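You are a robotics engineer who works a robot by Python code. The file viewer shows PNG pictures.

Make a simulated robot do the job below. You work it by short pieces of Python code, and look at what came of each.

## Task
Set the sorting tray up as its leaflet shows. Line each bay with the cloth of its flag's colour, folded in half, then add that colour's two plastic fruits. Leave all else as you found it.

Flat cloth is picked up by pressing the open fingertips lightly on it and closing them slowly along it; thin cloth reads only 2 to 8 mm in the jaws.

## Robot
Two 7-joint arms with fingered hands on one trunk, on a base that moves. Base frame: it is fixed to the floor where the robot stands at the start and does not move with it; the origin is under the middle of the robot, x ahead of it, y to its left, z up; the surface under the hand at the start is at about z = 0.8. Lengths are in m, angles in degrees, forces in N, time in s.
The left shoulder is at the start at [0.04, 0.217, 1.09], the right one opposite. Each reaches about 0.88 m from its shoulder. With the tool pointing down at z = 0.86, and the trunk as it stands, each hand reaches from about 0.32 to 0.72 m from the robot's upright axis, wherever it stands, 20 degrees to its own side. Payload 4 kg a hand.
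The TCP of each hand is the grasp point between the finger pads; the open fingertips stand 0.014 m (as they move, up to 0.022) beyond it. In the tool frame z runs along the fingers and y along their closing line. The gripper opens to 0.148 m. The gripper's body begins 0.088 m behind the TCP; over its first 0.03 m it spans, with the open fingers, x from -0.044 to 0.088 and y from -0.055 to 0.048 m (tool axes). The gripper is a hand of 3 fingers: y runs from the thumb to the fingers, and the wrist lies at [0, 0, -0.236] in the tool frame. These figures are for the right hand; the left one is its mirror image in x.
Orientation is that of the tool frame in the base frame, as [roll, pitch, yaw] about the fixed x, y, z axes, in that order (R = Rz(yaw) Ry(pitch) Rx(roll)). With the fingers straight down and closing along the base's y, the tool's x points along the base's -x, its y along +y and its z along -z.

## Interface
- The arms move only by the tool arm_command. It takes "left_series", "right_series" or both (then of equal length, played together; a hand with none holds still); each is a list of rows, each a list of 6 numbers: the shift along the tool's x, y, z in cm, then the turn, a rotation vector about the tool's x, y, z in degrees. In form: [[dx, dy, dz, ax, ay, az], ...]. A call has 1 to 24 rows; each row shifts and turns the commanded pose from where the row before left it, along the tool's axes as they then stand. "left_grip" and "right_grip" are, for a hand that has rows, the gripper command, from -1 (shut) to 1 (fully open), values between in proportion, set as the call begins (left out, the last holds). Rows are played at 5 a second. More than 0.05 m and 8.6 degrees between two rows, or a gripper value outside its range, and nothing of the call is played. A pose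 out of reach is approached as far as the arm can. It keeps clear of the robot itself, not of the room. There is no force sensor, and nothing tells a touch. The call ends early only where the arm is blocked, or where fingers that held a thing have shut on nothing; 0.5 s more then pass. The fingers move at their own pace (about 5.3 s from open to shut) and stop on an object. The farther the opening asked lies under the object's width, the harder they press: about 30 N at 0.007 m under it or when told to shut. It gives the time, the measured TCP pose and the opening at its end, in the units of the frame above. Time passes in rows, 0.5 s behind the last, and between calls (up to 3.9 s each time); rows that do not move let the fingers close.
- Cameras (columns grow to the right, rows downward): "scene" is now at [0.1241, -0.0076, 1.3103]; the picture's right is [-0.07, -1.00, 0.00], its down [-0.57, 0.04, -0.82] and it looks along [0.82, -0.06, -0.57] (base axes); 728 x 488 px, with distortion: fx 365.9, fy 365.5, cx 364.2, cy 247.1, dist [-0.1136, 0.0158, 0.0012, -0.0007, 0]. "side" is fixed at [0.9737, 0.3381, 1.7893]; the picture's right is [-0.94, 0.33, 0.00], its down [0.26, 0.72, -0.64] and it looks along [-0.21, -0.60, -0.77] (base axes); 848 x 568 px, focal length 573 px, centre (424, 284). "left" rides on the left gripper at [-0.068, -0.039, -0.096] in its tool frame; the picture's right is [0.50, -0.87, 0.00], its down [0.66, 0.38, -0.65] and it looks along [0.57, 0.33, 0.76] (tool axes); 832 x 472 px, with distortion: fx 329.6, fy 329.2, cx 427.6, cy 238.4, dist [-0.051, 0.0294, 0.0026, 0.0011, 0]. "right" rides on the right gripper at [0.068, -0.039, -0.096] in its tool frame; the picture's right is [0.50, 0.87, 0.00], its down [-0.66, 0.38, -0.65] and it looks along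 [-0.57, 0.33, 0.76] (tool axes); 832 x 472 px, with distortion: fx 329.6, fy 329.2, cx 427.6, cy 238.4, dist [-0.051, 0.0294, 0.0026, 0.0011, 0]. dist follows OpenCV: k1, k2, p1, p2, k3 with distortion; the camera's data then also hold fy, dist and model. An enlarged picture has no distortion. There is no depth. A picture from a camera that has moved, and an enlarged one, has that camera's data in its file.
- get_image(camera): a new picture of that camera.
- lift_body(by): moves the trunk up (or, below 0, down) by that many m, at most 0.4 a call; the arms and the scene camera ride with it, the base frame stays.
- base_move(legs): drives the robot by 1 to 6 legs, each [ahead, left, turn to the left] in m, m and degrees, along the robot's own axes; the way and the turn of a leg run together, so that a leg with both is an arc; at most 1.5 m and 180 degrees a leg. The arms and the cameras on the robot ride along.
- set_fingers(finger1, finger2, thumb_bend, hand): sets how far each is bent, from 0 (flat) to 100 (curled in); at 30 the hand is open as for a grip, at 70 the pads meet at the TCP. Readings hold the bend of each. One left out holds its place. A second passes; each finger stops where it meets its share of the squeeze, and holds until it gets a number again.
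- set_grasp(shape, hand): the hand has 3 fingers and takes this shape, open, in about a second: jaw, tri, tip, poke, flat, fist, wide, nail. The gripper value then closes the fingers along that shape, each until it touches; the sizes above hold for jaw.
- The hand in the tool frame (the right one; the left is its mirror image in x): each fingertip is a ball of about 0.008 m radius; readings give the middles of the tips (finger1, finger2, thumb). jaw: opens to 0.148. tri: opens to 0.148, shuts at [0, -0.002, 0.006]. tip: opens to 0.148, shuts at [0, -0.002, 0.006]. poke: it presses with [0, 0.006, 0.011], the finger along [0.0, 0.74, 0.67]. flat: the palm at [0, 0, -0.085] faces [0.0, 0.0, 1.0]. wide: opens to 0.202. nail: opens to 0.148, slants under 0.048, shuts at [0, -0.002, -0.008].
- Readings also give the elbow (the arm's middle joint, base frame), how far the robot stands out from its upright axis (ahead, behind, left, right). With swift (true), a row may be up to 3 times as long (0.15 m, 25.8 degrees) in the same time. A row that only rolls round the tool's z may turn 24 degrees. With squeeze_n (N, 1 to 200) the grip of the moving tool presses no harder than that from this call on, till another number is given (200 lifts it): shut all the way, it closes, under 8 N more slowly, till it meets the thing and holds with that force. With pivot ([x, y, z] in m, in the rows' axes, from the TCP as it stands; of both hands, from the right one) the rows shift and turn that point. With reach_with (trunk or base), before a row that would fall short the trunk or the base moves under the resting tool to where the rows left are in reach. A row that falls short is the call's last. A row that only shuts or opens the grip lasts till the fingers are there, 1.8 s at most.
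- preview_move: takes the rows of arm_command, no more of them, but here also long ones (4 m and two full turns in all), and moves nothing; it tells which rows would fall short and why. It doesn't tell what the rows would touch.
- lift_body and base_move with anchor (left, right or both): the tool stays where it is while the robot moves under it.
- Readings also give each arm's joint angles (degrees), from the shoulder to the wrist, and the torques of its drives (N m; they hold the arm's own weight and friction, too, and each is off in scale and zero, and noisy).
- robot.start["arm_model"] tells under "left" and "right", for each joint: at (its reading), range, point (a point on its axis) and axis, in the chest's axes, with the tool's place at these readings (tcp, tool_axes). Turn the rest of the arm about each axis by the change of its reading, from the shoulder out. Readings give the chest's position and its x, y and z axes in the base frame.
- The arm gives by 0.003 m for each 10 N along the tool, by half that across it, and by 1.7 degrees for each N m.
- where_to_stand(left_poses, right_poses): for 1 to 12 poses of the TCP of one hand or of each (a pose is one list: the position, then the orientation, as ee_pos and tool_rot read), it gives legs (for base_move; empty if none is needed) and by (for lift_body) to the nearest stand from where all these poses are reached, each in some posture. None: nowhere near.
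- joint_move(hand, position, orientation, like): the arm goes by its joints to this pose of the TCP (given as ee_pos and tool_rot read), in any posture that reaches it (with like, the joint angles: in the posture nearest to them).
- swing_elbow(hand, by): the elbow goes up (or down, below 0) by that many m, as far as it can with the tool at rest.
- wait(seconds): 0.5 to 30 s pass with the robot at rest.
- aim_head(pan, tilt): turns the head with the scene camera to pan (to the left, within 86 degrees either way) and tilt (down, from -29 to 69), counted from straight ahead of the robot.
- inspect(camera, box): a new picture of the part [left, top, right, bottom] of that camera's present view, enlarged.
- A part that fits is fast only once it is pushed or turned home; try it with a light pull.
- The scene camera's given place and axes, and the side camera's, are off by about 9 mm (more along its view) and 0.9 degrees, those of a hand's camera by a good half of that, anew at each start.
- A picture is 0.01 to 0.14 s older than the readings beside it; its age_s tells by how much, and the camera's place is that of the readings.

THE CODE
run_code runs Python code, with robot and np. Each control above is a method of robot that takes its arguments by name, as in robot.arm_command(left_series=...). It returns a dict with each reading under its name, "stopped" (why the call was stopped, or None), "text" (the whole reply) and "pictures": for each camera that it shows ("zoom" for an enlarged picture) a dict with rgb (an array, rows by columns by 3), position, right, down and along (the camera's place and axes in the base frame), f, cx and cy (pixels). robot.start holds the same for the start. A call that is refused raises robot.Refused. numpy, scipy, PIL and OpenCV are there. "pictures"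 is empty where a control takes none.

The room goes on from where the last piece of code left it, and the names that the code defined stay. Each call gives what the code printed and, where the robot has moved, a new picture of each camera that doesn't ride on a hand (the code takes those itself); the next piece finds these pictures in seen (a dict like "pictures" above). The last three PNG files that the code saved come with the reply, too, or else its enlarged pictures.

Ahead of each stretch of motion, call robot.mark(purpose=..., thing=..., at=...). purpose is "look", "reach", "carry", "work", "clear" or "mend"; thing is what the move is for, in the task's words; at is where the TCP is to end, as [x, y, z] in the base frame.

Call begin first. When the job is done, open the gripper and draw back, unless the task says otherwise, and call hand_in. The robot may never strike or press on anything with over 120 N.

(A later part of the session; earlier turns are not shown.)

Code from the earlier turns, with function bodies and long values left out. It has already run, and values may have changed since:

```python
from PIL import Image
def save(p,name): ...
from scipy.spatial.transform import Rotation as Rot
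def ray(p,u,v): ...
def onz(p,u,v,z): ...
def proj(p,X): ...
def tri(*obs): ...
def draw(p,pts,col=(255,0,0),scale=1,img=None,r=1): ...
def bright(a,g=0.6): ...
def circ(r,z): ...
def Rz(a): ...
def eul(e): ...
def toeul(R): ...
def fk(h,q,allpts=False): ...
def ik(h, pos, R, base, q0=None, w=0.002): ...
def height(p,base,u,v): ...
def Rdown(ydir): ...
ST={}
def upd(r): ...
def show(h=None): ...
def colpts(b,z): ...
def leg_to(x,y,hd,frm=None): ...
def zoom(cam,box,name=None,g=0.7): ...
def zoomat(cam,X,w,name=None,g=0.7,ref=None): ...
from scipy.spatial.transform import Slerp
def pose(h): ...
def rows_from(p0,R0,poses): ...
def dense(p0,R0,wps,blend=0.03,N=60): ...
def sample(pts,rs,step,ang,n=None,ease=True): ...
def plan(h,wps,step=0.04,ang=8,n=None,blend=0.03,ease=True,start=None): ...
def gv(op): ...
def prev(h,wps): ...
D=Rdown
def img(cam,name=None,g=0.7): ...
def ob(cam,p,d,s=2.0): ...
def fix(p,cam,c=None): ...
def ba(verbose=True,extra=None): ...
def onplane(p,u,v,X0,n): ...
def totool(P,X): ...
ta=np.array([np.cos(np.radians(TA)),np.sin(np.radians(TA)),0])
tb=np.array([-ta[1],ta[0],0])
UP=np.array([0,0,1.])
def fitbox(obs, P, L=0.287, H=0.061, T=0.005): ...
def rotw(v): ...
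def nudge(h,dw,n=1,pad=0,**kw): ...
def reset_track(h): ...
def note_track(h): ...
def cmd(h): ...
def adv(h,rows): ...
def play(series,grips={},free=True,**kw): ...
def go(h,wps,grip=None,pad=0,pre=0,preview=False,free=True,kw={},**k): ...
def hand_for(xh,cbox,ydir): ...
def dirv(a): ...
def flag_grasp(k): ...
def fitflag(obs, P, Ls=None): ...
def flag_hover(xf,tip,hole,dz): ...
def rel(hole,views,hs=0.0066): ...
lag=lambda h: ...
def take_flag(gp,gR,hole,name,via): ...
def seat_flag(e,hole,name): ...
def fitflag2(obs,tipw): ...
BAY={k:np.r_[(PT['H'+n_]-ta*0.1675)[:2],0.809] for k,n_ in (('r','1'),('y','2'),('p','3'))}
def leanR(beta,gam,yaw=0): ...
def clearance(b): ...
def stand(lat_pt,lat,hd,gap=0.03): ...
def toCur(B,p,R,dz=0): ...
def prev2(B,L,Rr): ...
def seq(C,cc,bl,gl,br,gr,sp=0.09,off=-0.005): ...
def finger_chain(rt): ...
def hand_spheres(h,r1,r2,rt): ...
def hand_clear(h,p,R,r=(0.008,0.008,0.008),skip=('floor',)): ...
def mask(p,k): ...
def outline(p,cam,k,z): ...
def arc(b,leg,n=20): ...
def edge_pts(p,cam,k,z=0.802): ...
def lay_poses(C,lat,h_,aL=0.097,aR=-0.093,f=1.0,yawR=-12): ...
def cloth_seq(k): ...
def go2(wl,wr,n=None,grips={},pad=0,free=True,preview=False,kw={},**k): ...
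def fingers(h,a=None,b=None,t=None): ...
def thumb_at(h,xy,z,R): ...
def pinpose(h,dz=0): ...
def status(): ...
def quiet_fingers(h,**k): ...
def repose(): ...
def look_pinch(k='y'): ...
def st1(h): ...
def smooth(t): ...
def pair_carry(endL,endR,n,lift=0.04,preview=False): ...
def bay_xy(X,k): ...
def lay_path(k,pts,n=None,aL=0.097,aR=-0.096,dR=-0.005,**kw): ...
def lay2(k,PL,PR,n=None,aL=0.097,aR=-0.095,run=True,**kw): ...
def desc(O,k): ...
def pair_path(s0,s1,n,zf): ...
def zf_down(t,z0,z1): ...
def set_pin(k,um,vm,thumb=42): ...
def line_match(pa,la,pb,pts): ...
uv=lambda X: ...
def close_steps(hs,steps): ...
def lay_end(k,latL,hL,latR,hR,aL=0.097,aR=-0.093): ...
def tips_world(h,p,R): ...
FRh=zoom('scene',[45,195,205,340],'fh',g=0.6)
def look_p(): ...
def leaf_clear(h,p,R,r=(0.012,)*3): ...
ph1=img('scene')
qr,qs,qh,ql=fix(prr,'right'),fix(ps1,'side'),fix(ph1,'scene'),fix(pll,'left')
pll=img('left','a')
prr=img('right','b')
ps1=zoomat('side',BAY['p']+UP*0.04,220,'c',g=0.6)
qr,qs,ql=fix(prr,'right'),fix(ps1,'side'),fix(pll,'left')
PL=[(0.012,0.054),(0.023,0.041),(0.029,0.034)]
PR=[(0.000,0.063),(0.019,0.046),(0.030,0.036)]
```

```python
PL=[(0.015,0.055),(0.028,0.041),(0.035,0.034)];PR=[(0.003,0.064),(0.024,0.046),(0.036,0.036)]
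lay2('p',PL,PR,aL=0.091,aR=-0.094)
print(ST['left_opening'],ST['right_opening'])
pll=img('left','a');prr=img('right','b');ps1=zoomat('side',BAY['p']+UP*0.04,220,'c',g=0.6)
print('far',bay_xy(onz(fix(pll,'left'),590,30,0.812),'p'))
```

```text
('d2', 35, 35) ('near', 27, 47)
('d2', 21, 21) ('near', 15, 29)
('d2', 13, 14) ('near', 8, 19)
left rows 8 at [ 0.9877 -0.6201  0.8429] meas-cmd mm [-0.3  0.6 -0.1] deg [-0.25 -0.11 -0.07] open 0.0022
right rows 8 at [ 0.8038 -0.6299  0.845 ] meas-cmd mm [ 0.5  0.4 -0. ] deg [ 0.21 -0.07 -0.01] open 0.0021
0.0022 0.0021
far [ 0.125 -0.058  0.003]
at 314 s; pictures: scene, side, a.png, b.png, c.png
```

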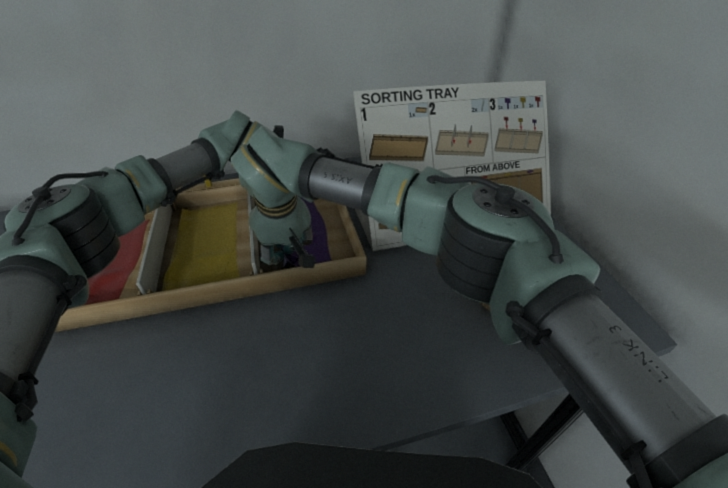

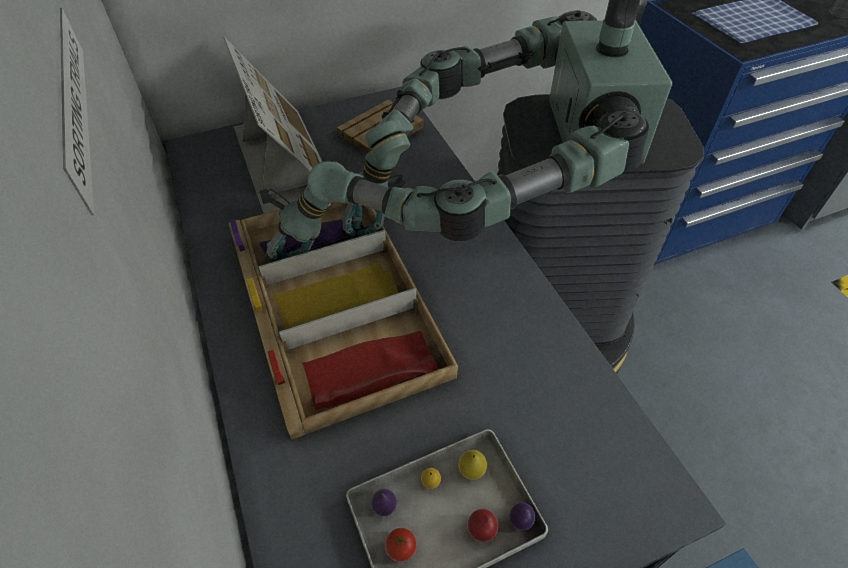

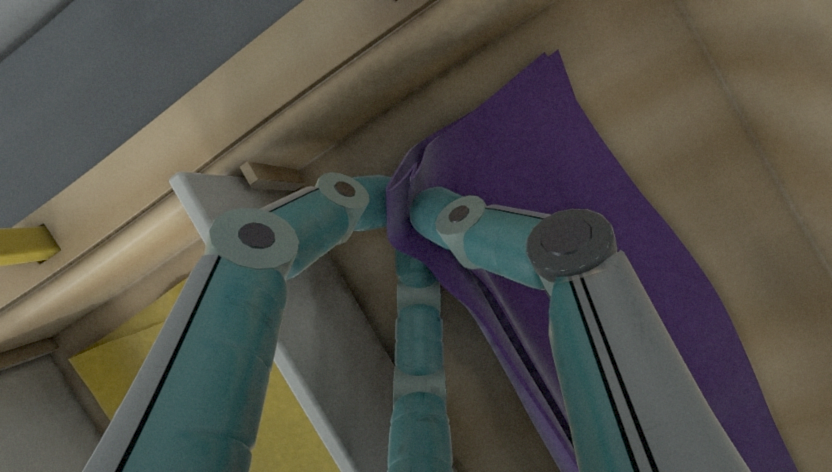

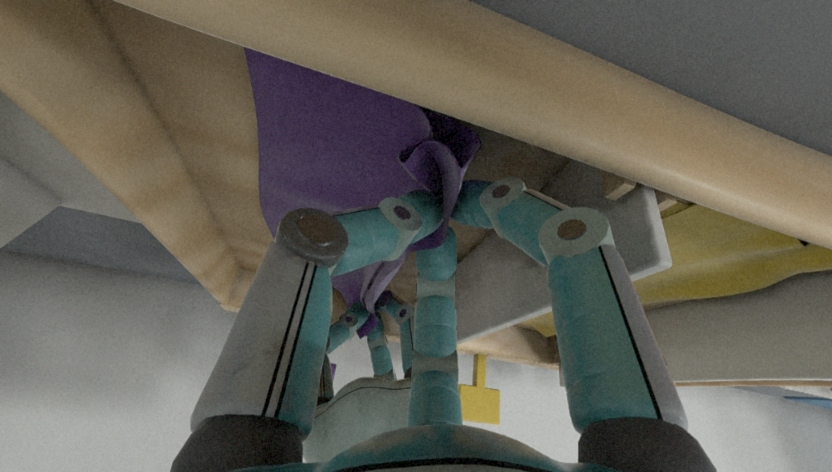

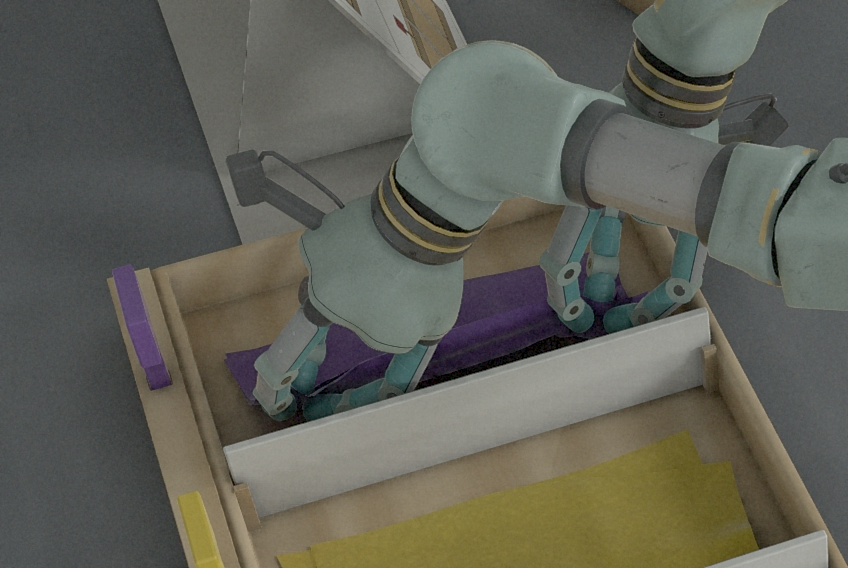

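```python
PL=[(0.038,0.046),(0.041,0.070),(0.043,0.108)];PR=[(0.040,0.046),(0.044,0.068),(0.046,0.108)]
cl=[]
for l,r_ in zip([(0.035,0.034)]+PL,[(0.036,0.036)]+PR):
    a,b=lay_end('p',*l,*r_,0.091,-0.094);cl+=[hand_clear('left',*a,(0.023,0.023,0.014))[1],hand_clear('right',*b,(0.019,0.023,0.014))[1]]
print(cl)
if min(cl)>=4:
    robot.mark(purpose='clear',thing='purple cloth',at=[float(x) for x in BAY['p']+ta*0.091+tb*0.043+UP*0.108])
    fingers('left',62,62,67);fingers('right',64,62,67)
    lay2('p',PL,PR,aL=0.091,aR=-0.094,step=0.015)
    pll=img('left','a');prr=img('right','b');ps1=zoomat('side',BAY['p']+UP*0.04,200,'c',g=0.5)
```

```text
[11, 4, 8, 9, 10, 12, 32, 40]
left t 315.6 [62.0, 62.0, 67.0] [[-0.0205, 0.0114, 0.0058], [0.02, 0.0107, 0.0063], [-0.0003, -0.0144, 0.0067]] 0.017
right t 316.4 [64.0, 62.0, 67.0] [[0.0154, 0.0081, 0.0058], [-0.019, 0.0112, 0.0065], [0.0005, -0.0137, 0.0058]] 0.0133
('d2', 11, 26) ('d2', 12, 29)
('d2', 16, 50) ('d2', 17, 51)
('d2', 39, 88) ('d2', 43, 91)
left rows 6 at [ 0.9866 -0.6123  0.9174] meas-cmd mm [-0.9  0.4  0.4] deg [-0.25 -0.11 -0.07] open 0.017
right rows 6 at [ 0.8027 -0.619   0.9172] meas-cmd mm [0.  1.3 0.2] deg [ 0.3  -0.08  0.12] open 0.0133
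at 318 s; pictures: scene, side, a.png, b.png, c.png
```

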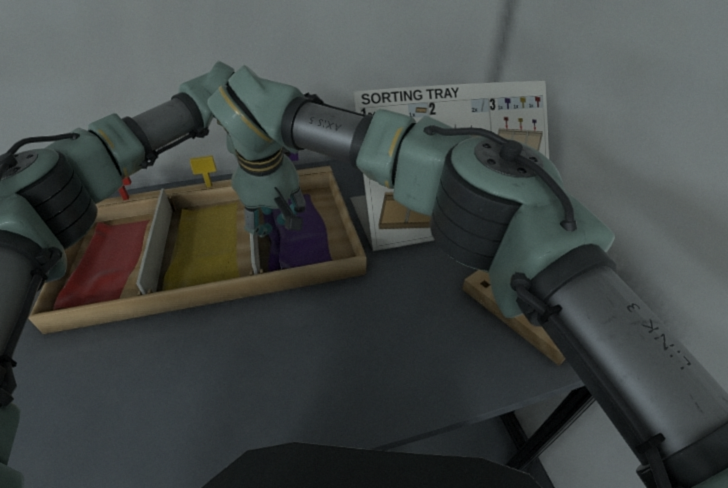

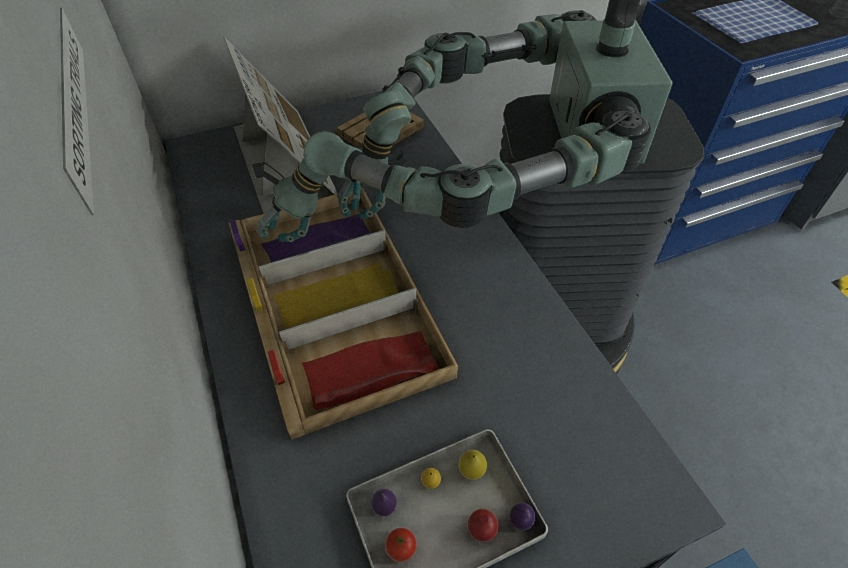

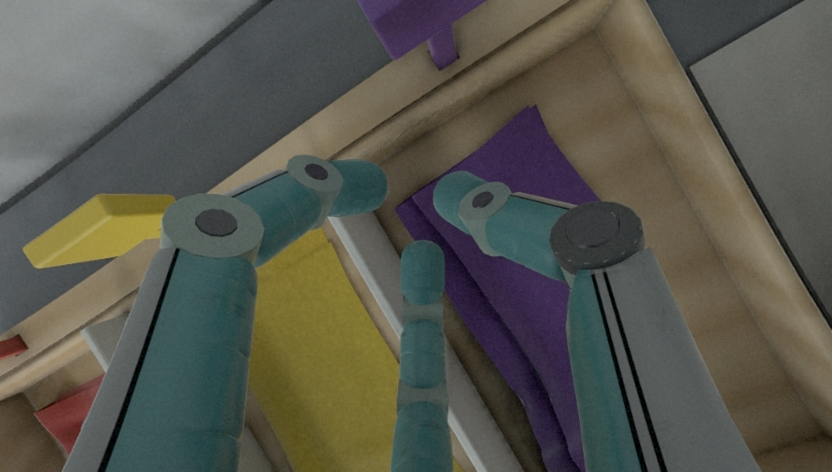

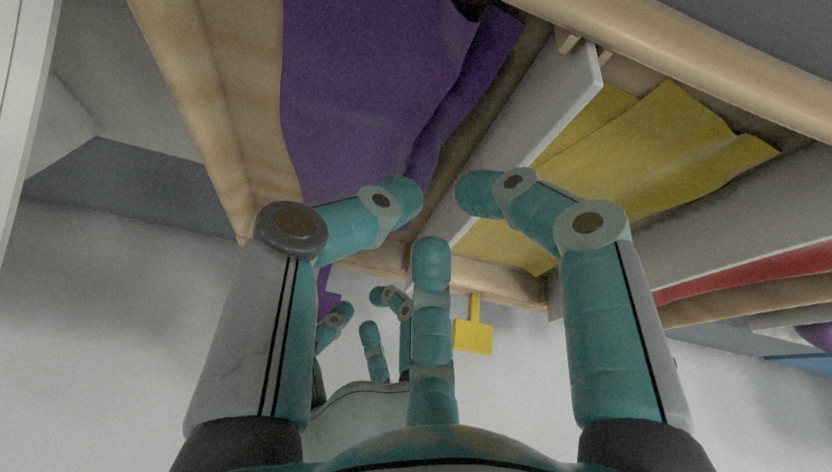

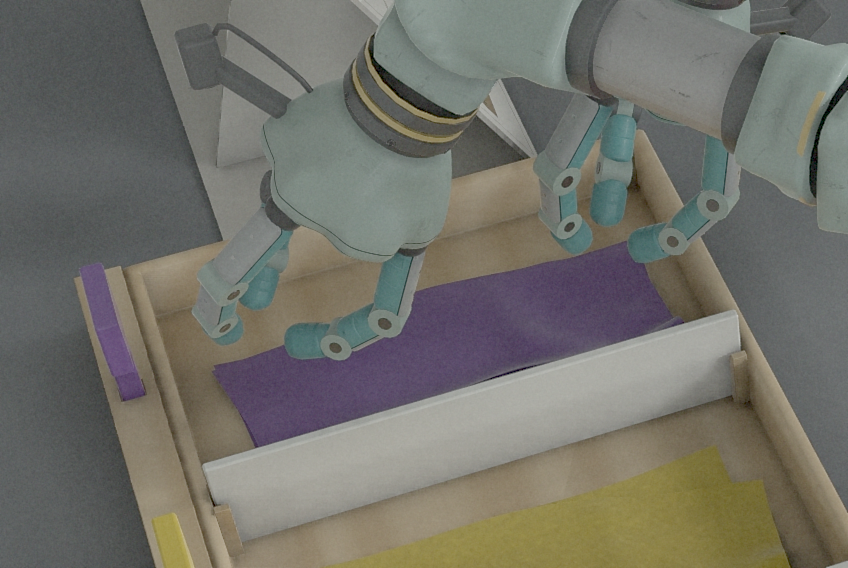

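```python
pb=zoom('right',[260,0,600,220],'b',g=0.4);pa=zoom('left',[370,80,670,472],'a',g=0.4);ph=zoom('scene',[230,180,370,285],'c',g=0.4)
qr,ql=fix(prr,'right'),fix(pll,'left')
print('far corner',bay_xy(onz(ql,536,105,0.812),'p'),'far fold',bay_xy(onz(ql,396,208,0.813),'p'),'upper',bay_xy(onz(ql,411,196,0.816),'p'))
print('near fold',bay_xy(onz(qr,525,25,0.813),'p'),'edge',bay_xy(onz(qr,283,10,0.812),'p'))
```

```text
far corner [ 0.121 -0.039  0.003] far fold [0.11  0.072 0.004] upper [0.111 0.059 0.007]
near fold [-0.125  0.074  0.004] edge [-0.088 -0.042  0.003]
at 318 s; pictures: b.png, a.png, c.png
```

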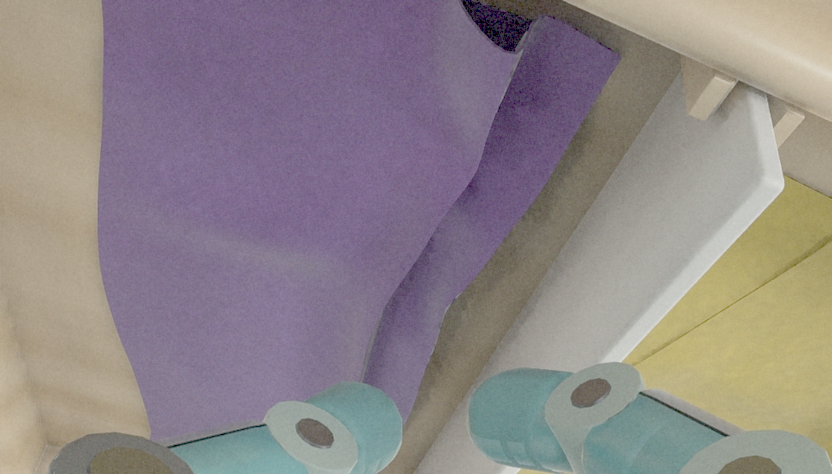

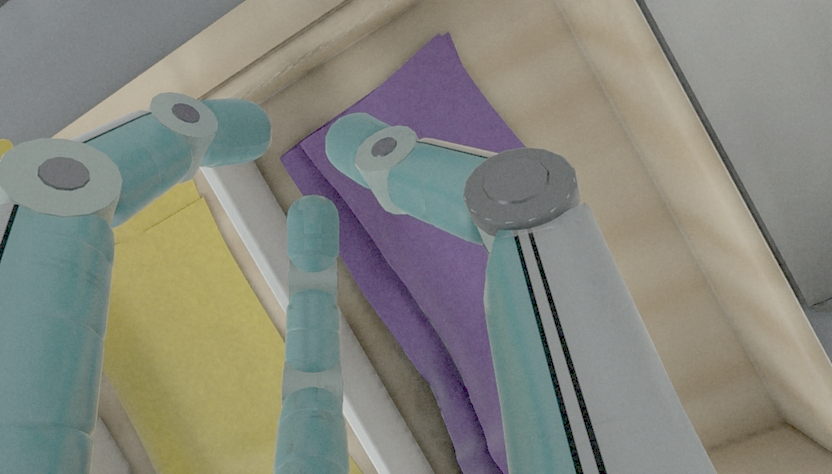

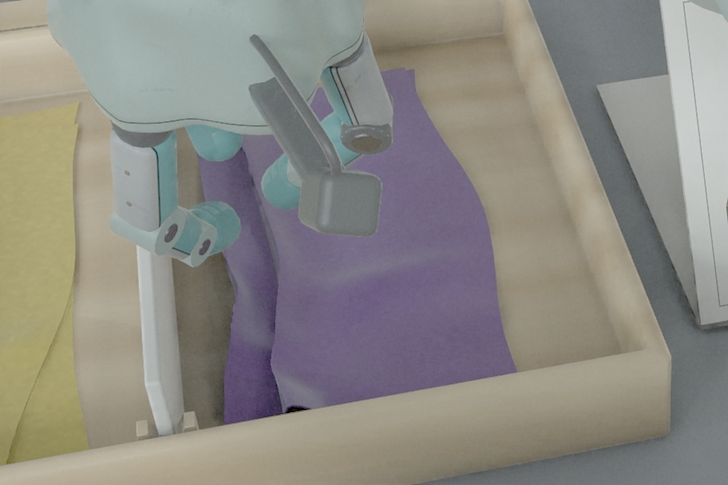

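```python
py_=zoomat('side',BAY['y'],170,'a',g=0.45)
phy=zoom('scene',[150,190,260,300],'b',g=0.45)
FRs=zoom('side',[335,418,560,568],'c',g=0.6)
```

```text
at 318 s; pictures: a.png, b.png, c.png
```

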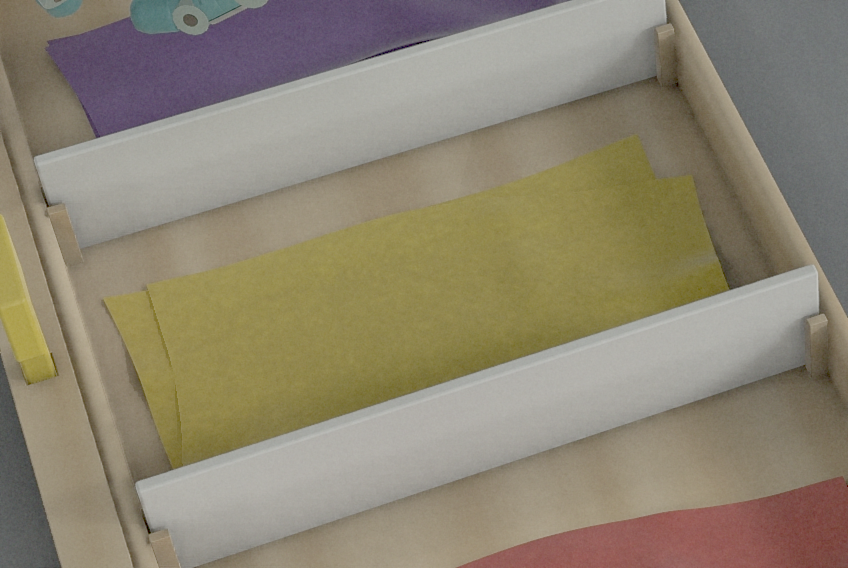

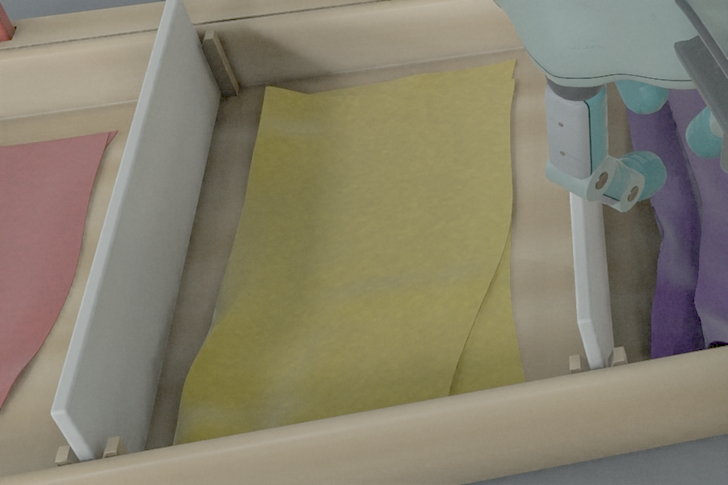

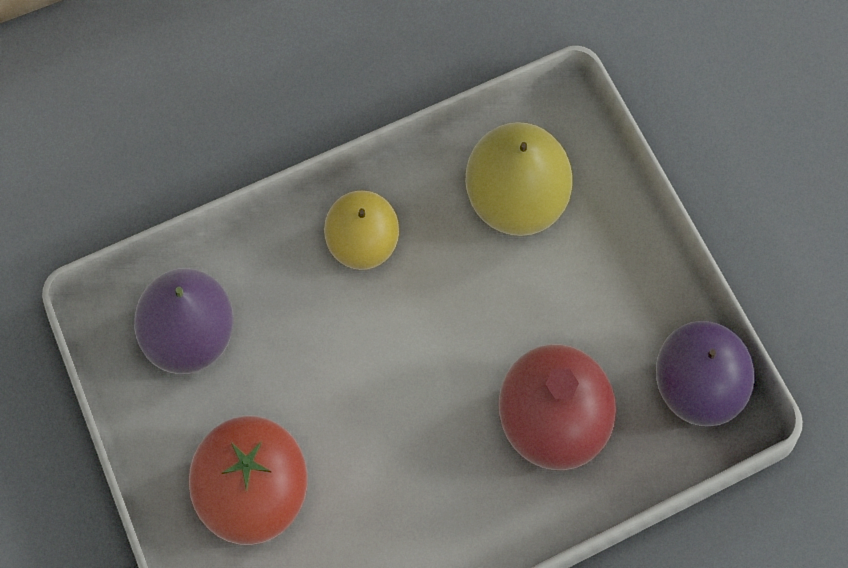

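```python
q=fix(py_,'side')
Y={k:bay_xy(onz(q,*px,0.811),'y') for k,px in {'near bottom':(638,135),'near top':(693,176),'far bottom':(103,298),'far top':(146,286)}.items()};print(Y)
print('near',np.linalg.norm(Y['near bottom']-Y['near top']),'far',np.linalg.norm(Y['far bottom']-Y['far top']))
q=fix(phy,'scene');print([bay_xy(onz(q,*px,0.812),'y') for px in [(265,87),(240,220),(210,330),(174,444)]])
Image.fromarray(bright(FRh['rgb'],0.6)).save('a.png')
```

```text
{'near bottom': array([-0.116, -0.058,  0.002]), 'near top': array([-0.13 , -0.025,  0.002]), 'far bottom': array([ 0.135, -0.058,  0.002]), 'far top': array([ 0.116, -0.057,  0.002])}
near 0.035846896657869845 far 0.01902629759044045
[array([0.14 , 0.069, 0.003]), array([0.03 , 0.069, 0.003]), array([-0.045,  0.072,  0.003]), array([-0.111,  0.078,  0.003])]
at 318 s; pictures: a.png
```

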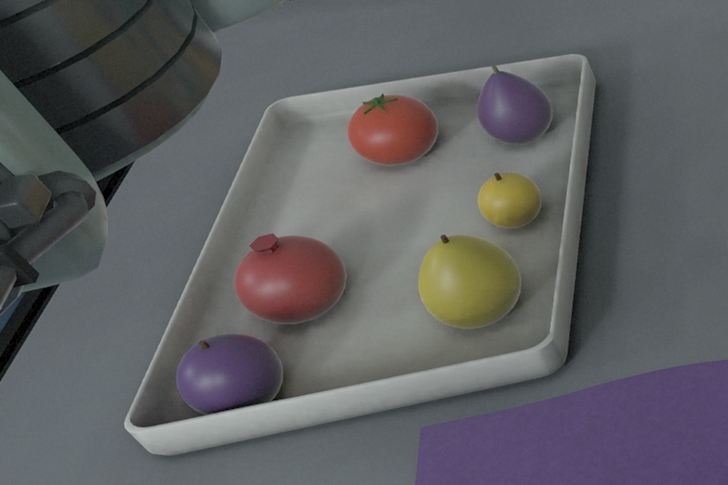

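```python
qs,qh=fix(FRs,'side'),fix(FRh,'scene')
FP={'fig':((183,322),(514,111),49,(179,290),(494,67)),'tomato':((248,481),(393,130),58.5,(246,461),(382,100)),'small yellow':((361,230),(509,200),37,(361,211),(497,175)),'pear':((519,180),(469,284),53,(523,145),(443,237)),'pomegranate':((557,407),(290,279),58,(562,383),(264,243)),'plum':((705,374),(229,375),48.5,(711,353),(202,342))}
FR={}
for k,(a,b,r_,sa,sb) in FP.items():
    X,e=tri((qs,*a),(qh,*b));T,e2=tri((qs,*sa),(qh,*sb));d=(X-qs['position'])@np.array(qs['along'])
    FR[k]={'c':X,'r':r_*d/qs['f'],'top':T};print(k,X.round(4),e,'r %.4f'%FR[k]['r'],'top',T.round(4),e2)
DC=[]
for a,b in (((52,275),(583,56)),((583,48),(548,349)),((799,428),(127,426))):
    X,e=tri((qs,*a),(qh,*b));print('rim',X.round(4),e);DC.append(X)
print(onz(qh,271,103,DC[0][2]).round(4))
```

```text
fig [ 0.9264 -0.0074  0.8228] [0.0003, 0.0003] r 0.0217 top [ 0.9259 -0.0082  0.8595] [0.0004, 0.0004]
tomato [0.9197 0.0656 0.8236] [0.0003, 0.0003] r 0.0247 top [0.92   0.0634 0.8472] [0.0015, 0.0015]
small yellow [ 0.8378 -0.0212  0.8201] [0.0001, 0.0001] r 0.0169 top [ 0.8377 -0.0218  0.8408] [0.0002, 0.0002]
pear [ 0.7621 -0.0171  0.8256] [0.0002, 0.0002] r 0.0244 top [ 0.7623 -0.018   0.8628] [0.0002, 0.0002]
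pomegranate [0.7853 0.0819 0.8266] [0.0001, 0.0001] r 0.0249 top [0.7851 0.0812 0.8557] [0.0001, 0.0001]
plum [0.7191 0.09   0.8253] [0.0002, 0.0002] r 0.0211 top [0.7197 0.0896 0.8513] [0.0002, 0.0002]
rim [ 0.9759 -0.045   0.8276] [0.0003, 0.0003]
rim [ 0.7071 -0.0683  0.8226] [0.0003, 0.0003]
rim [0.6917 0.1245 0.8282] [0.0001, 0.0001]
[0.9612 0.1503 0.8276]
at 318 s; pictures: none, as the robot has not moved
```

```python
TIP=np.array([[-0.0203,0.0114,0.006],[0.0203,0.0114,0.006],[0,-0.0144,0.006]])
def lean_dir(yd,az,be): # body leans towards azimuth az by be degrees
    return rotw(dirv(az+90)*be)@D(yd)
for a0 in (-0.122,-0.114,-0.106):
    res=[]
    for yd in range(93,214,15):
        for az in range(-87,94,30):
            for be in (12,18,24,30):
                R=lean_dir(yd,az,be);T=TIP@R.T;i=np.argmin(T[:,2]);gap=np.sort(T[:,2])[1]-T[i,2]
                if gap<0.004: continue
                c=[]
                for da,l in ((0,-0.012),(0.010,-0.042)):
                    p=BAY['y']+ta*(a0+da)+tb*l+UP*0.0095-T[i];c.append(hand_clear('left',p,R,(0.0235,0.0235,0.0144))[1])
                res.append((min(c),yd,az,be,int(i),round(gap*1000,1)))
    res.sort(reverse=True);print(a0,res[:4],[r for r in res if r[3]<=18][:3])
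print(lean_dir(183,3,20)[:,2])
```

```text
-0.122 [(-1, 183, -87, 12, 1, np.float64(4.2)), (-1, 168, 63, 30, 0, np.float64(6.5)), (-2, 183, -87, 18, 1, np.float64(6.3)), (-4, 168, 93, 30, 0, np.float64(13.1))] [(-1, 183, -87, 12, 1, np.float64(4.2)), (-2, 183, -87, 18, 1, np.float64(6.3)), (-8, 198, -87, 18, 1, np.float64(8.1))]
-0.114 [(2, 183, -87, 12, 1, np.float64(4.2)), (1, 168, 93, 30, 0, np.float64(13.1)), (-1, 168, 63, 30, 0, np.float64(6.5)), (-2, 183, -87, 18, 1, np.float64(6.3))] [(2, 183, -87, 12, 1, np.float64(4.2)), (-2, 183, -87, 18, 1, np.float64(6.3)), (-3, 198, -87, 12, 1, np.float64(5.5))]
-0.106 [(5, 153, 63, 30, 0, np.float64(10.1)), (2, 183, -87, 12, 1, np.float64(4.2)), (2, 153, 63, 24, 0, np.float64(8.3)), (1, 168, 93, 30, 0, np.float64(13.1))] [(2, 183, -87, 12, 1, np.float64(4.2)), (-1, 198, -87, 12, 1, np.float64(5.5)), (-2, 183, -87, 18, 1, np.float64(6.3))]
[-0.3416 -0.0179 -0.9397]
at 318 s; pictures: none, as the robot has not moved
```

```python
q=fix(phy,'scene');print('top edge',[bay_xy(onz(q,*px,0.812),'y') for px in [(512,200),(497,270),(470,335),(450,394)]])
for rr in ((0.0235,0.0235,0.0144),(0.012,0.012,0.012)):
  TIP=np.array([[-rr[0]*.866,rr[0]*.5,0.006],[rr[1]*.866,rr[1]*.5,0.006],[0,-rr[2],0.006]])
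  for a0 in (-0.10,-0.085,-0.07):
    res=[]
    for yd in range(123,199,10):
        for az,be in [(0,0)]+[(az,be) for az in range(-177,183,30) for be in (10,18,26)]:
                R=lean_dir(yd,az,be);T=TIP@R.T;i=np.argmin(T[:,2]);gap=np.sort(T[:,2])[1]-T[i,2]
                c=[]
                for da,l in ((0,-0.012),(0.010,-0.038)):
                    p=BAY['y']+ta*(a0+da)+tb*l+UP*0.0095-T[i];hc=hand_clear('left',p,R,rr);c.append(hc[1])
                res.append((min(c),yd,az,be,int(i),round(float(gap)*1000,1)))
    res.sort(reverse=True);print(rr[0],a0,res[:3],[r for r in res if r[5]>=3.5][:3])
```

```text
top edge [array([ 0.012, -0.056,  0.003]), array([-0.037, -0.049,  0.003]), array([-0.077, -0.037,  0.003]), array([-0.111, -0.03 ,  0.003])]
0.0235 -0.1 [(15, 183, -177, 10, 1, 0.0), (14, 163, -87, 10, 1, 1.8), (12, 173, -117, 10, 1, 4.9)] [(12, 173, -117, 10, 1, 4.9), (12, 173, -147, 10, 1, 4.5), (11, 183, -147, 10, 1, 3.5)]
0.0235 -0.085 [(21, 163, -177, 10, 1, 2.4), (19, 153, -117, 10, 1, 3.5), (19, 153, -147, 10, 1, 5.3)] [(19, 153, -117, 10, 1, 3.5), (19, 153, -147, 10, 1, 5.3), (19, 153, -177, 10, 1, 3.5)]
0.0235 -0.07 [(26, 153, -177, 18, 1, 6.3), (26, 153, -177, 10, 1, 3.5), (25, 153, 3, 26, 2, 5.5)] [(26, 153, -177, 18, 1, 6.3), (26, 153, -177, 10, 1, 3.5), (25, 153, 3, 26, 2, 5.5)]
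0.012 -0.1 [(15, 163, 63, 18, 0, 2.2), (13, 183, -177, 10, 1, 0.0), (13, 153, 63, 26, 0, 4.6)] [(13, 153, 63, 26, 0, 4.6), (12, 173, 93, 18, 0, 4.1), (11, 163, 93, 26, 0, 7.0)]
0.012 -0.085 [(23, 153, 3, 26, 2, 4.6), (20, 163, 33, 18, 2, 1.1), (20, 143, 3, 26, 2, 3.1)] [(23, 153, 3, 26, 2, 4.6), (19, 153, 93, 26, 0, 7.9), (19, 153, 63, 26, 0, 4.6)]
0.012 -0.07 [(27, 153, 33, 18, 2, 0.0), (27, 153, 33, 10, 2, 0.0), (24, 153, 3, 26, 2, 4.6)] [(24, 153, 3, 26, 2, 4.6), (21, 153, 93, 26, 0, 7.9), (20, 153, 123, 26, 0, 4.6)]
at 318 s; pictures: none, as the robot has not moved
```

```python
AM=robot.start['arm_model']['left'];print(AM)
print({k:ST[k] for k in ST if 'chest' in k})
for hd in (-30,-45,-60,-75,-90):
    B=stand([0.9,-0.30,0],0,hd);sh=np.array([B[0],B[1],0])+Rz(hd)@[0.04,0.217,0]
    print(hd,np.round(B,3),sh.round(3),[round(float(np.linalg.norm((X-sh)[:2])),3) for X in (FR['tomato']['c'],FR['fig']['c'],BAY['p']-ta*0.05,BAY['p']+ta*0.05)])
```

```text
{'at': [108.55, 36.65, -87.22, 112.48, -111.62, 119.57, -53.28], 'range': [[-66.0, 170.0], [-23.0, 147.0], [-147.0, 147.0], [2.0, 144.0], [-164.0, 164.0], [-164.0, 164.0], [-172.0, 172.0]], 'point': [[0.0352, 0.1466, 0.001], [0.0352, 0.2167, 0.001], [0.1184, 0.2821, 0.0293], [0.3291, 0.4107, 0.1025], [0.3757, 0.3319, 0.1232], [0.4167, 0.1489, 0.1462], [0.417, 0.1489, 0.0912]], 'axis': [[0.0, -1.0, 0.0001], [-0.3224, 0.0001, 0.9466], [-0.7595, -0.597, -0.2586], [0.3494, -0.0391, -0.9362], [-0.2166, 0.9687, -0.1213], [0.514, 0.6944, 0.5037], [-0.0067, 0.0, 1.0]], 'slides': [False, False, False, False, False, False, False], 'tcp': [0.4182, 0.1489, -0.0895], 'tool_axes': [[-1.0, -0.0005, -0.0067], [-0.0004, 1.0, 0.0], [0.0067, 0.0, -1.0]]}
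{'chest position': [0.1809, -0.6433, 1.0861], 'chest axes': [[0.9562, -0.2927, -0.0052], [0.2927, 0.9562, -0.0019], [0.0056, 0.0003, 1.0]]}
-30 [  0.16   -0.339 -30.   ] [ 0.303 -0.171  0.   ] [0.66, 0.644, 0.736, 0.809]
-45 [  0.173  -0.338 -45.   ] [ 0.354 -0.213  0.   ] [0.63, 0.608, 0.669, 0.743]
-60 [  0.192  -0.337 -60.   ] [ 0.4   -0.263  0.   ] [0.615, 0.586, 0.602, 0.676]
-75 [  0.219  -0.336 -75.   ] [ 0.439 -0.318  0.   ] [0.615, 0.578, 0.536, 0.613]
-90 [  0.236  -0.335 -90.   ] [ 0.453 -0.375  0.   ] [0.642, 0.599, 0.49, 0.571]
at 318 s; pictures: none, as the robot has not moved
```

```python
from scipy.optimize import least_squares
AT=np.array(AM['at']);RG=np.array(AM['range']);PTS=np.array(AM['point']);AX=np.array(AM['axis']);AX=AX/np.linalg.norm(AX,axis=1)[:,None]
T0=np.array(AM['tcp']);TA0=np.array(AM['tool_axes']).T
def fk(q):
    R=np.eye(3);t=np.zeros(3);el=None
    for i in range(7):
        if i==3: el=R@PTS[3]+t
        Ri=Rot.from_rotvec(AX[i]*np.radians(q[i]-AT[i])).as_matrix();t=t+R@(PTS[i]-Ri@PTS[i]);R=R@Ri
    return R@T0+t,R@TA0,el
def ik(B,p,R,q0,zc=1.088,w=0.002):
    M=Rz(B[2]);c=np.array([B[0],B[1],zc])+M@[0.005,0,0];pl=M.T@(np.array(p)-c);Rl=M.T@R
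    def f(q):
        a,b,_=fk(q);return np.r_[(a-pl)*10,Rot.from_matrix(b@Rl.T).as_rotvec()*2,w*np.radians(q-q0)]
    s=least_squares(f,np.clip(q0,RG[:,0]+3.1,RG[:,1]-3.1),bounds=(RG[:,0]+3,RG[:,1]-3));a,b,el=fk(s.x)
    return s.x,np.linalg.norm(a-pl),np.degrees(np.linalg.norm(Rot.from_matrix(b@Rl.T).as_rotvec())),M@el+c
b0=ST['robot x, y, heading'];qn=np.array(ST['left_joint angles']);a,b,el=fk(qn);print(Rz(b0[2])@a+ST['chest position'],pose('left')[0])
qmid=np.array([85,50,-85,80,-110,100,0.])
for hd,y in ((-60,-0.30),(-68,-0.28),(-75,-0.27)):
    B=stand([0.9,y+0.037,0],0,hd);print('stand',np.round(B,3))
    for nm,X in (('tomato',FR['tomato']['c']),('plum',FR['plum']['c']),('p far',BAY['p']+ta*0.04+UP*0.025),('p near',BAY['p']-ta*0.05+UP*0.025),('r near',BAY['r']-ta*0.05+UP*0.025)):
        for dz in (0,0.12):
            q,e,ea,el=ik(B,X+UP*dz,D(120),qmid);print('  ',nm,dz,q.round(0),'%.3f %.1f'%(e,ea),el.round(2))
```

```text
[ 0.9839 -0.6104  0.9266] [ 0.9866 -0.6123  0.9174]
stand [  0.19  -0.3  -60.  ]
   tomato 0 [  78.  112.  -97.   55. -105.   94.  -87.] 0.000 0.0 [0.65 0.04 1.11]
   tomato 0.12 [  58.  115.  -69.   52. -111.  111.  -96.] 0.000 0.0 [0.64 0.04 1.17]
   plum 0 [  66.  144. -103.  103.  -95.   70.  -67.] 0.000 0.0 [0.48 0.12 1.2 ]
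   plum 0.12 [  95.  144.  -71.  101. -149.  147. -103.] 0.000 0.0 [0.46 0.13 1.07]
   p far 0 [  89.   26.  -99.   11. -111.   97.  -45.] 0.020 6.6 [ 0.68 -0.46  1.08]
   p far 0.12 [ 100.   26. -100.   11. -119.  110.  -51.] 0.023 7.6 [ 0.68 -0.45  1.14]
   p near 0 [  90.   32.  -97.   38. -117.  104.  -27.] 0.000 0.0 [ 0.71 -0.42  1.09]
   p near 0.12 [ 102.   29. -103.   31. -118.  118.  -38.] 0.000 0.0 [ 0.69 -0.44  1.15]
   r near 0 [  81.   96.  -86.  107. -123.  103.  -20.] 0.000 0.0 [ 0.71 -0.04  1.09]
   r near 0.12 [  87.   93.  -68.  105. -138.  139.  -41.] 0.000 0.0 [ 0.72 -0.05  1.1 ]
stand [  0.204  -0.28  -68.   ]
   tomato 0 [  80.  125. -100.   62. -104.   92.  -84.] 0.000 0.0 [0.65 0.05 1.11]
   tomato 0.12 [  65.  127.  -80.   59. -106.  108.  -93.] 0.000 0.0 [0.64 0.04 1.18]
   plum 0 [  42.  144. -121.  105.  -51.   36.  -81.] 0.000 0.0 [0.56 0.04 1.29]
   plum 0.12 [  91.  144.  -72.   89. -161.  161. -118.] 0.043 9.2 [0.54 0.11 1.09]
   p far 0 [  89.   33.  -98.   11. -113.  101.  -46.] 0.010 3.4 [ 0.7  -0.47  1.08]
   p far 0.12 [ 101.   33. -101.   11. -122.  115.  -53.] 0.013 4.5 [ 0.7  -0.46  1.14]
   p near 0 [  90.   45.  -96.   51. -119.  104.  -18.] 0.000 0.0 [ 0.74 -0.41  1.09]
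   p near 0.12 [ 105.   43. -103.   47. -120.  118.  -28.] 0.000 0.0 [ 0.73 -0.41  1.16]
   r near 0 [  79.  106.  -86.  113. -120.   99.  -16.] 0.000 0.0 [ 0.72 -0.03  1.11]
   r near 0.12 [  72.  106.  -59.  110. -126.  128.  -31.] 0.000 0.0 [ 0.73 -0.04  1.13]
stand [  0.216  -0.269 -75.   ]
   tomato 0 [  82.  135. -102.   64. -104.   92.  -85.] 0.000 0.0 [0.65 0.05 1.12]
   tomato 0.12 [  68.  136.  -86.   61. -104.  106.  -94.] 0.000 0.0 [0.64 0.04 1.18]
   plum 0 [  38.  144. -136.  105.  -20.   30. -107.] 0.000 0.0 [ 0.61 -0.01  1.3 ]
   plum 0.12 [  13.  144. -138.  103.    9.   52. -144.] 0.000 0.0 [ 0.64 -0.11  1.36]
   p far 0 [  88.   41.  -97.   11. -116.  106.  -48.] 0.001 0.2 [ 0.72 -0.48  1.08]
   p far 0.12 [ 102.   40. -108.   11. -119.  119.  -55.] 0.004 1.3 [ 0.72 -0.48  1.15]
   p near 0 [  90.   57.  -95.   62. -120.  104.  -12.] 0.000 0.0 [ 0.77 -0.4   1.09]
   p near 0.12 [ 107.   54. -103.   58. -123.  119.  -22.] 0.000 0.0 [ 0.76 -0.4   1.15]
   r near 0 [  78.  117.  -88.  117. -118.   96.  -14.] 0.000 0.0 [ 0.73 -0.03  1.12]
   r near 0.12 [  72.  118.  -62.  114. -119.  120.  -27.] 0.000 0.0 [ 0.73 -0.03  1.15]
at 318 s; pictures: none, as the robot has not moved
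```

```python
DY=5.0;du,dv=dirv(DY),dirv(DY+90)
# rim edges from the side picture (top of rim)
qs=fix(FRs,'side');qh=fix(FRh,'scene')
E={'right':[(150,222),(500,73)],'near':[(625,105),(780,375)],'left':[(760,463),(580,553)],'far':[(62,345),(125,520)]}
for k,px in E.items():
    P=np.array([onz(qs,*x,0.827) for x in px]);print(k,P.round(4),'u',(P@du).round(4),'v',(P@dv).round(4))
E={'right':[(586,100),(556,310)],'near':[(500,358),(180,423)],'left':[(140,390),(255,135)],'far':[(320,94),(540,60)]}
for k,px in E.items():
    P=np.array([onz(qh,*x,0.827) for x in px]);print(k,'u',(P@du).round(4),'v',(P@dv).round(4))
for k in FR: print(k,round(FR[k]['c']@du,4),round(FR[k]['c']@dv,4))
def radial(B,X,be,yd):
    sh=np.array([B[0],B[1],0])+Rz(B[2])@[0.04,0.217,0];az=np.degrees(np.arctan2(*(X-sh)[[1,0]]))
    return lean_dir(yd,az+180,be)
for hd,y in ((-46,-0.33),(-50,-0.33),(-54,-0.32),(-54,-0.34)):
    B=stand([0.9,y+0.04,0],0,hd);print('stand',np.round(B,3))
    for nm,X,be in (('tomato',FR['tomato']['c'],0),('tomato',FR['tomato']['c'],8),('plum',FR['plum']['c'],0),('p far',BAY['p']+ta*0.03+UP*0.025,18),('p near',BAY['p']-ta*0.06+UP*0.025,0),('p near',BAY['p']-ta*0.06+UP*0.025,8)):
        for dz in (0,0.1):
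            q,e,ea,el=ik(B,X+UP*dz,radial(B,X,be,120),qmid);print('  ',nm,be,dz,q.round(0),'%.3f %.1f'%(e,ea))
```

```text
right [[ 0.9277 -0.0537  0.827 ]
 [ 0.7507 -0.068   0.827 ]] u [0.9195 0.742 ] v [-0.1343 -0.1332]
near [[ 0.7014 -0.0336  0.827 ]
 [ 0.6889  0.1018  0.827 ]] u [0.6957 0.6951] v [-0.0946  0.0413]
left [[0.7134 0.1316 0.827 ]
 [0.7992 0.1388 0.827 ]] u [0.7221 0.8082] v [0.0689 0.0686]
far [[ 0.9793 -0.0137  0.827 ]
 [ 0.9727  0.0645  0.827 ]] u [0.9744 0.9746] v [-0.099  -0.0205]
right u [0.9154 0.7219] v [-0.1355 -0.1329]
near u [0.6946 0.6957] v [-0.1076  0.04  ]
left u [0.7247 0.937 ] v [0.0663 0.0673]
far u [0.9732 0.9729] v [ 0.0374 -0.1013]
fig 0.9223 -0.0881
tomato 0.9219 -0.0148
small yellow 0.8327 -0.0941
pear 0.7577 -0.0835
pomegranate 0.7895 0.0132
plum 0.7242 0.027
stand [  0.174  -0.328 -46.   ]
   tomato 0 0 [  81.   89.  -90.   40. -115.  102.  -95.] 0.000 0.0
   tomato 0 0.1 [ 107.   87.  -86.   38. -152.  129. -112.] 0.000 0.0
   tomato 8 0 [  78.   97.  -88.   58. -114.   90.  -78.] 0.000 0.0
   tomato 8 0.1 [  76.   96.  -63.   57. -139.  116.  -93.] 0.000 0.0
   plum 0 0 [  75.  126.  -93.   99. -109.   88.  -68.] 0.000 0.0
   plum 0 0.1 [  68.  129.  -75.   98. -110.  104.  -77.] 0.000 0.0
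   p far 18 0 [  87.   12.  -94.   11. -110.   79.  -37.] 0.005 1.6
   p far 18 0.1 [  96.   12.  -96.   11. -113.   90.  -42.] 0.006 2.0
   p near 0 0 [  89.    7.  -98.   11. -114.  102.  -42.] 0.008 2.7
   p near 0 0.1 [  98.    7. -100.   11. -117.  113.  -48.] 0.010 3.3
   p near 8 0 [  89.   17.  -94.   35. -118.   95.  -25.] 0.000 0.0
   p near 8 0.1 [  98.   16.  -97.   30. -118.  106.  -33.] 0.000 0.0
stand [  0.179  -0.328 -50.   ]
   tomato 0 0 [  77.   96.  -90.   44. -110.   99.  -93.] 0.000 0.0
   tomato 0 0.1 [  64.   96.  -51.   42. -143.  126. -108.] 0.000 0.0
   tomato 8 0 [  77.  103.  -91.   61. -111.   87.  -78.] 0.000 0.0
   tomato 8 0.1 [  64.  105.  -62.   59. -124.  107.  -88.] 0.000 0.0
   plum 0 0 [  75.  132.  -96.   99. -108.   86.  -69.] 0.000 0.0
   plum 0 0.1 [  69.  135.  -78.   98. -108.  103.  -78.] 0.000 0.0
   p far 18 0 [  87.   24.  -91.   28. -118.   83.  -28.] 0.000 0.0
   p far 18 0.1 [  97.   22.  -94.   24. -118.   93.  -36.] 0.000 0.0
   p near 0 0 [  89.   11.  -97.   11. -117.  106.  -44.] 0.000 0.1
   p near 0 0.1 [  98.   11. -102.   11. -118.  117.  -50.] 0.002 0.8
   p near 8 0 [  89.   27.  -94.   47. -120.   95.  -18.] 0.000 0.0
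   p near 8 0.1 [  99.   26.  -97.   45. -119.  105.  -24.] 0.000 0.0
stand [  0.182  -0.318 -54.   ]
   tomato 0 0 [  76.  103.  -93.   49. -107.   96.  -90.] 0.000 0.0
   tomato 0 0.1 [  56.  105.  -60.   47. -119.  114.  -99.] 0.000 0.0
   tomato 8 0 [  77.  109.  -93.   64. -109.   86.  -76.] 0.000 0.0
   tomato 8 0.1 [  64.  111.  -69.   63. -117.  103.  -84.] 0.000 0.0
   plum 0 0 [  76.  138.  -97.  101. -107.   85.  -69.] 0.000 0.0
   plum 0 0.1 [  70.  141.  -81.  100. -107.  101.  -78.] 0.000 0.0
   p far 18 0 [  87.   32.  -91.   38. -120.   83.  -22.] 0.000 0.0
   p far 18 0.1 [  97.   31.  -94.   36. -120.   94.  -29.] 0.000 0.0
   p near 0 0 [  90.   23.  -97.   31. -117.  104.  -31.] 0.000 0.0
   p near 0 0.1 [  99.   21. -101.   25. -118.  116.  -41.] 0.000 0.0
   p near 8 0 [  89.   33.  -94.   53. -121.   95.  -14.] 0.000 0.0
   p near 8 0.1 [ 100.   32.  -97.   51. -120.  106.  -21.] 0.000 0.0
stand [  0.183  -0.338 -54.   ]
   tomato 0 0 [  77.  102.  -94.   44. -106.   97.  -95.] 0.000 0.0
   tomato 0 0.1 [  54.  104.  -60.   41. -118.  114. -104.] 0.000 0.0
   tomato 8 0 [  78.  109.  -94.   60. -108.   86.  -80.] 0.000 0.0
   tomato 8 0.1 [  64.  111.  -69.   59. -116.  102.  -88.] 0.000 0.0
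   plum 0 0 [  76.  138.  -98.   97. -107.   85.  -73.] 0.000 0.0
   plum 0 0.1 [  70.  141.  -82.   96. -106.  101.  -82.] 0.000 0.0
   p far 18 0 [  87.   37.  -91.   47. -122.   84.  -18.] 0.000 0.0
   p far 18 0.1 [  98.   36.  -94.   45. -122.   94.  -25.] 0.000 0.0
   p near 0 0 [  90.   30.  -97.   43. -117.  104.  -26.] 0.000 0.0
   p near 0 0.1 [ 101.   28. -101.   39. -117.  115.  -33.] 0.000 0.0
   p near 8 0 [  89.   37.  -94.   60. -122.   95.  -11.] 0.000 0.0
   p near 8 0.1 [ 100.   36.  -97.   58. -120.  106.  -18.] 0.000 0.0
at 318 s; pictures: none, as the robot has not moved
```

```python
rr=(0.0235,0.0235,0.0144);TIP=np.array(ST['left_fingertips'])
best=[]
for yd in range(150,186,5):
    for az in range(-177,-100,15):
        R=lean_dir(yd,az,11);T=TIP@R.T;i=np.argmin(T[:,2]);gap=np.sort(T[:,2])[1]-T[i,2]
        c=[hand_clear('left',BAY['y']+ta*a_+tb*l+UP*0.009-T[i],Rz(dy)@R,rr)[1] for a_,l,dy in ((-0.096,-0.015,0),(-0.087,-0.042,5))]
        if gap>0.0035: best.append((min(c),yd,az,int(i),round(float(gap),4)))
best.sort(reverse=True);print(best[:4])
_,yd_,az_,it,_=best[0];Rd=lean_dir(yd_,az_,11)
def tip_at(a_,l,h_,dy=0):
    R=Rz(dy)@Rd;return (BAY['y']+ta*a_+tb*l+UP*h_-R@TIP[it],R)
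pL=cmd('left')[0];pR=cmd('right')[0];b0=ST['robot x, y, heading']
rest=np.array([b0[0],b0[1],0.98])+Rz(b0[2])@[0.42,-0.20,0];Rrest=D(b0[2]+100)
t0=tip_at(-0.096,-0.015,0.017)
WL=[(t0[0]*0.55+pL*0.45+UP*0.075,Slerp([0,1],Rot.from_matrix([cmd('left')[1],Rd]))(0.65).as_matrix()),(t0[0]+UP*0.085,Rd),t0]
WR=[(pR+np.array([-0.12,-0.06,0.05]),Slerp([0,1],Rot.from_matrix([cmd('right')[1],Rrest]))(0.4).as_matrix()),(rest,Rrest)]
print(WL[0][0],WL[1][0],WR[0][0],rest)
def trace(h,rows):
    p,R=cmd(h);out=[]
    for r_ in rows:
        p=p+R@np.array(r_[:3])/100;R=R@Rot.from_rotvec(np.radians(r_[3:])).as_matrix();out.append((p,R))
    return out
n=18;rl=plan('left',WL,start=cmd('left'),n=n);rr_=plan('right',WR,start=cmd('right'),n=n)
tl,tr_=trace('left',rl),trace('right',rr_)
print([hand_clear('left',*x,rr)[1] for x in tl]);print([min(hand_clear('right',*x,rr)[1],leaf_clear('right',*x,rr)) for x in tr_]);print([round(float(np.linalg.norm(a[0]-b[0])),2) for a,b in zip(tl,tr_)])
print(max(np.linalg.norm(r_[:3]) for r_ in rl+rr_),max(np.linalg.norm(r_[3:]) for r_ in rl+rr_))
print(robot.preview_move(left_series=rl,right_series=rr_)['text'])
```

```text
[(10, 165, -162, 1, 0.0046), (10, 160, -147, 1, 0.0056), (10, 155, -117, 1, 0.0036), (10, 155, -132, 1, 0.0047)]
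[ 0.8882 -0.5392  0.9475] [ 0.8071 -0.4792  0.921 ] [ 0.6827 -0.6801  0.9671] [ 0.5184 -0.9584  0.98  ]
[31, 32, 35, 36, 39, 42, 46, 51, 56, 58, 60, 62, 66, 68, 57, 34, 19, 14]
[45, 59, 76, 92, 107, 118, 126, 134, 143, 153, 165, 179, 195, 213, 232, 253, 275, 285]
[0.19, 0.21, 0.22, 0.24, 0.26, 0.28, 0.3, 0.32, 0.34, 0.36, 0.39, 0.41, 0.44, 0.47, 0.5, 0.53, 0.56, 0.58]
2.732827694375407 5.46565538804025
every row is in reach
left fingertips at the last pose, as now bent (base frame): [[0.802, -0.456, 0.831], [0.792, -0.495, 0.827], [0.821, -0.482, 0.833]]
right fingertips at the last pose, as now bent (base frame): [[0.503, -0.947, 0.973], [0.538, -0.949, 0.973], [0.516, -0.971, 0.973]]
at 318 s; pictures: scene, side
```

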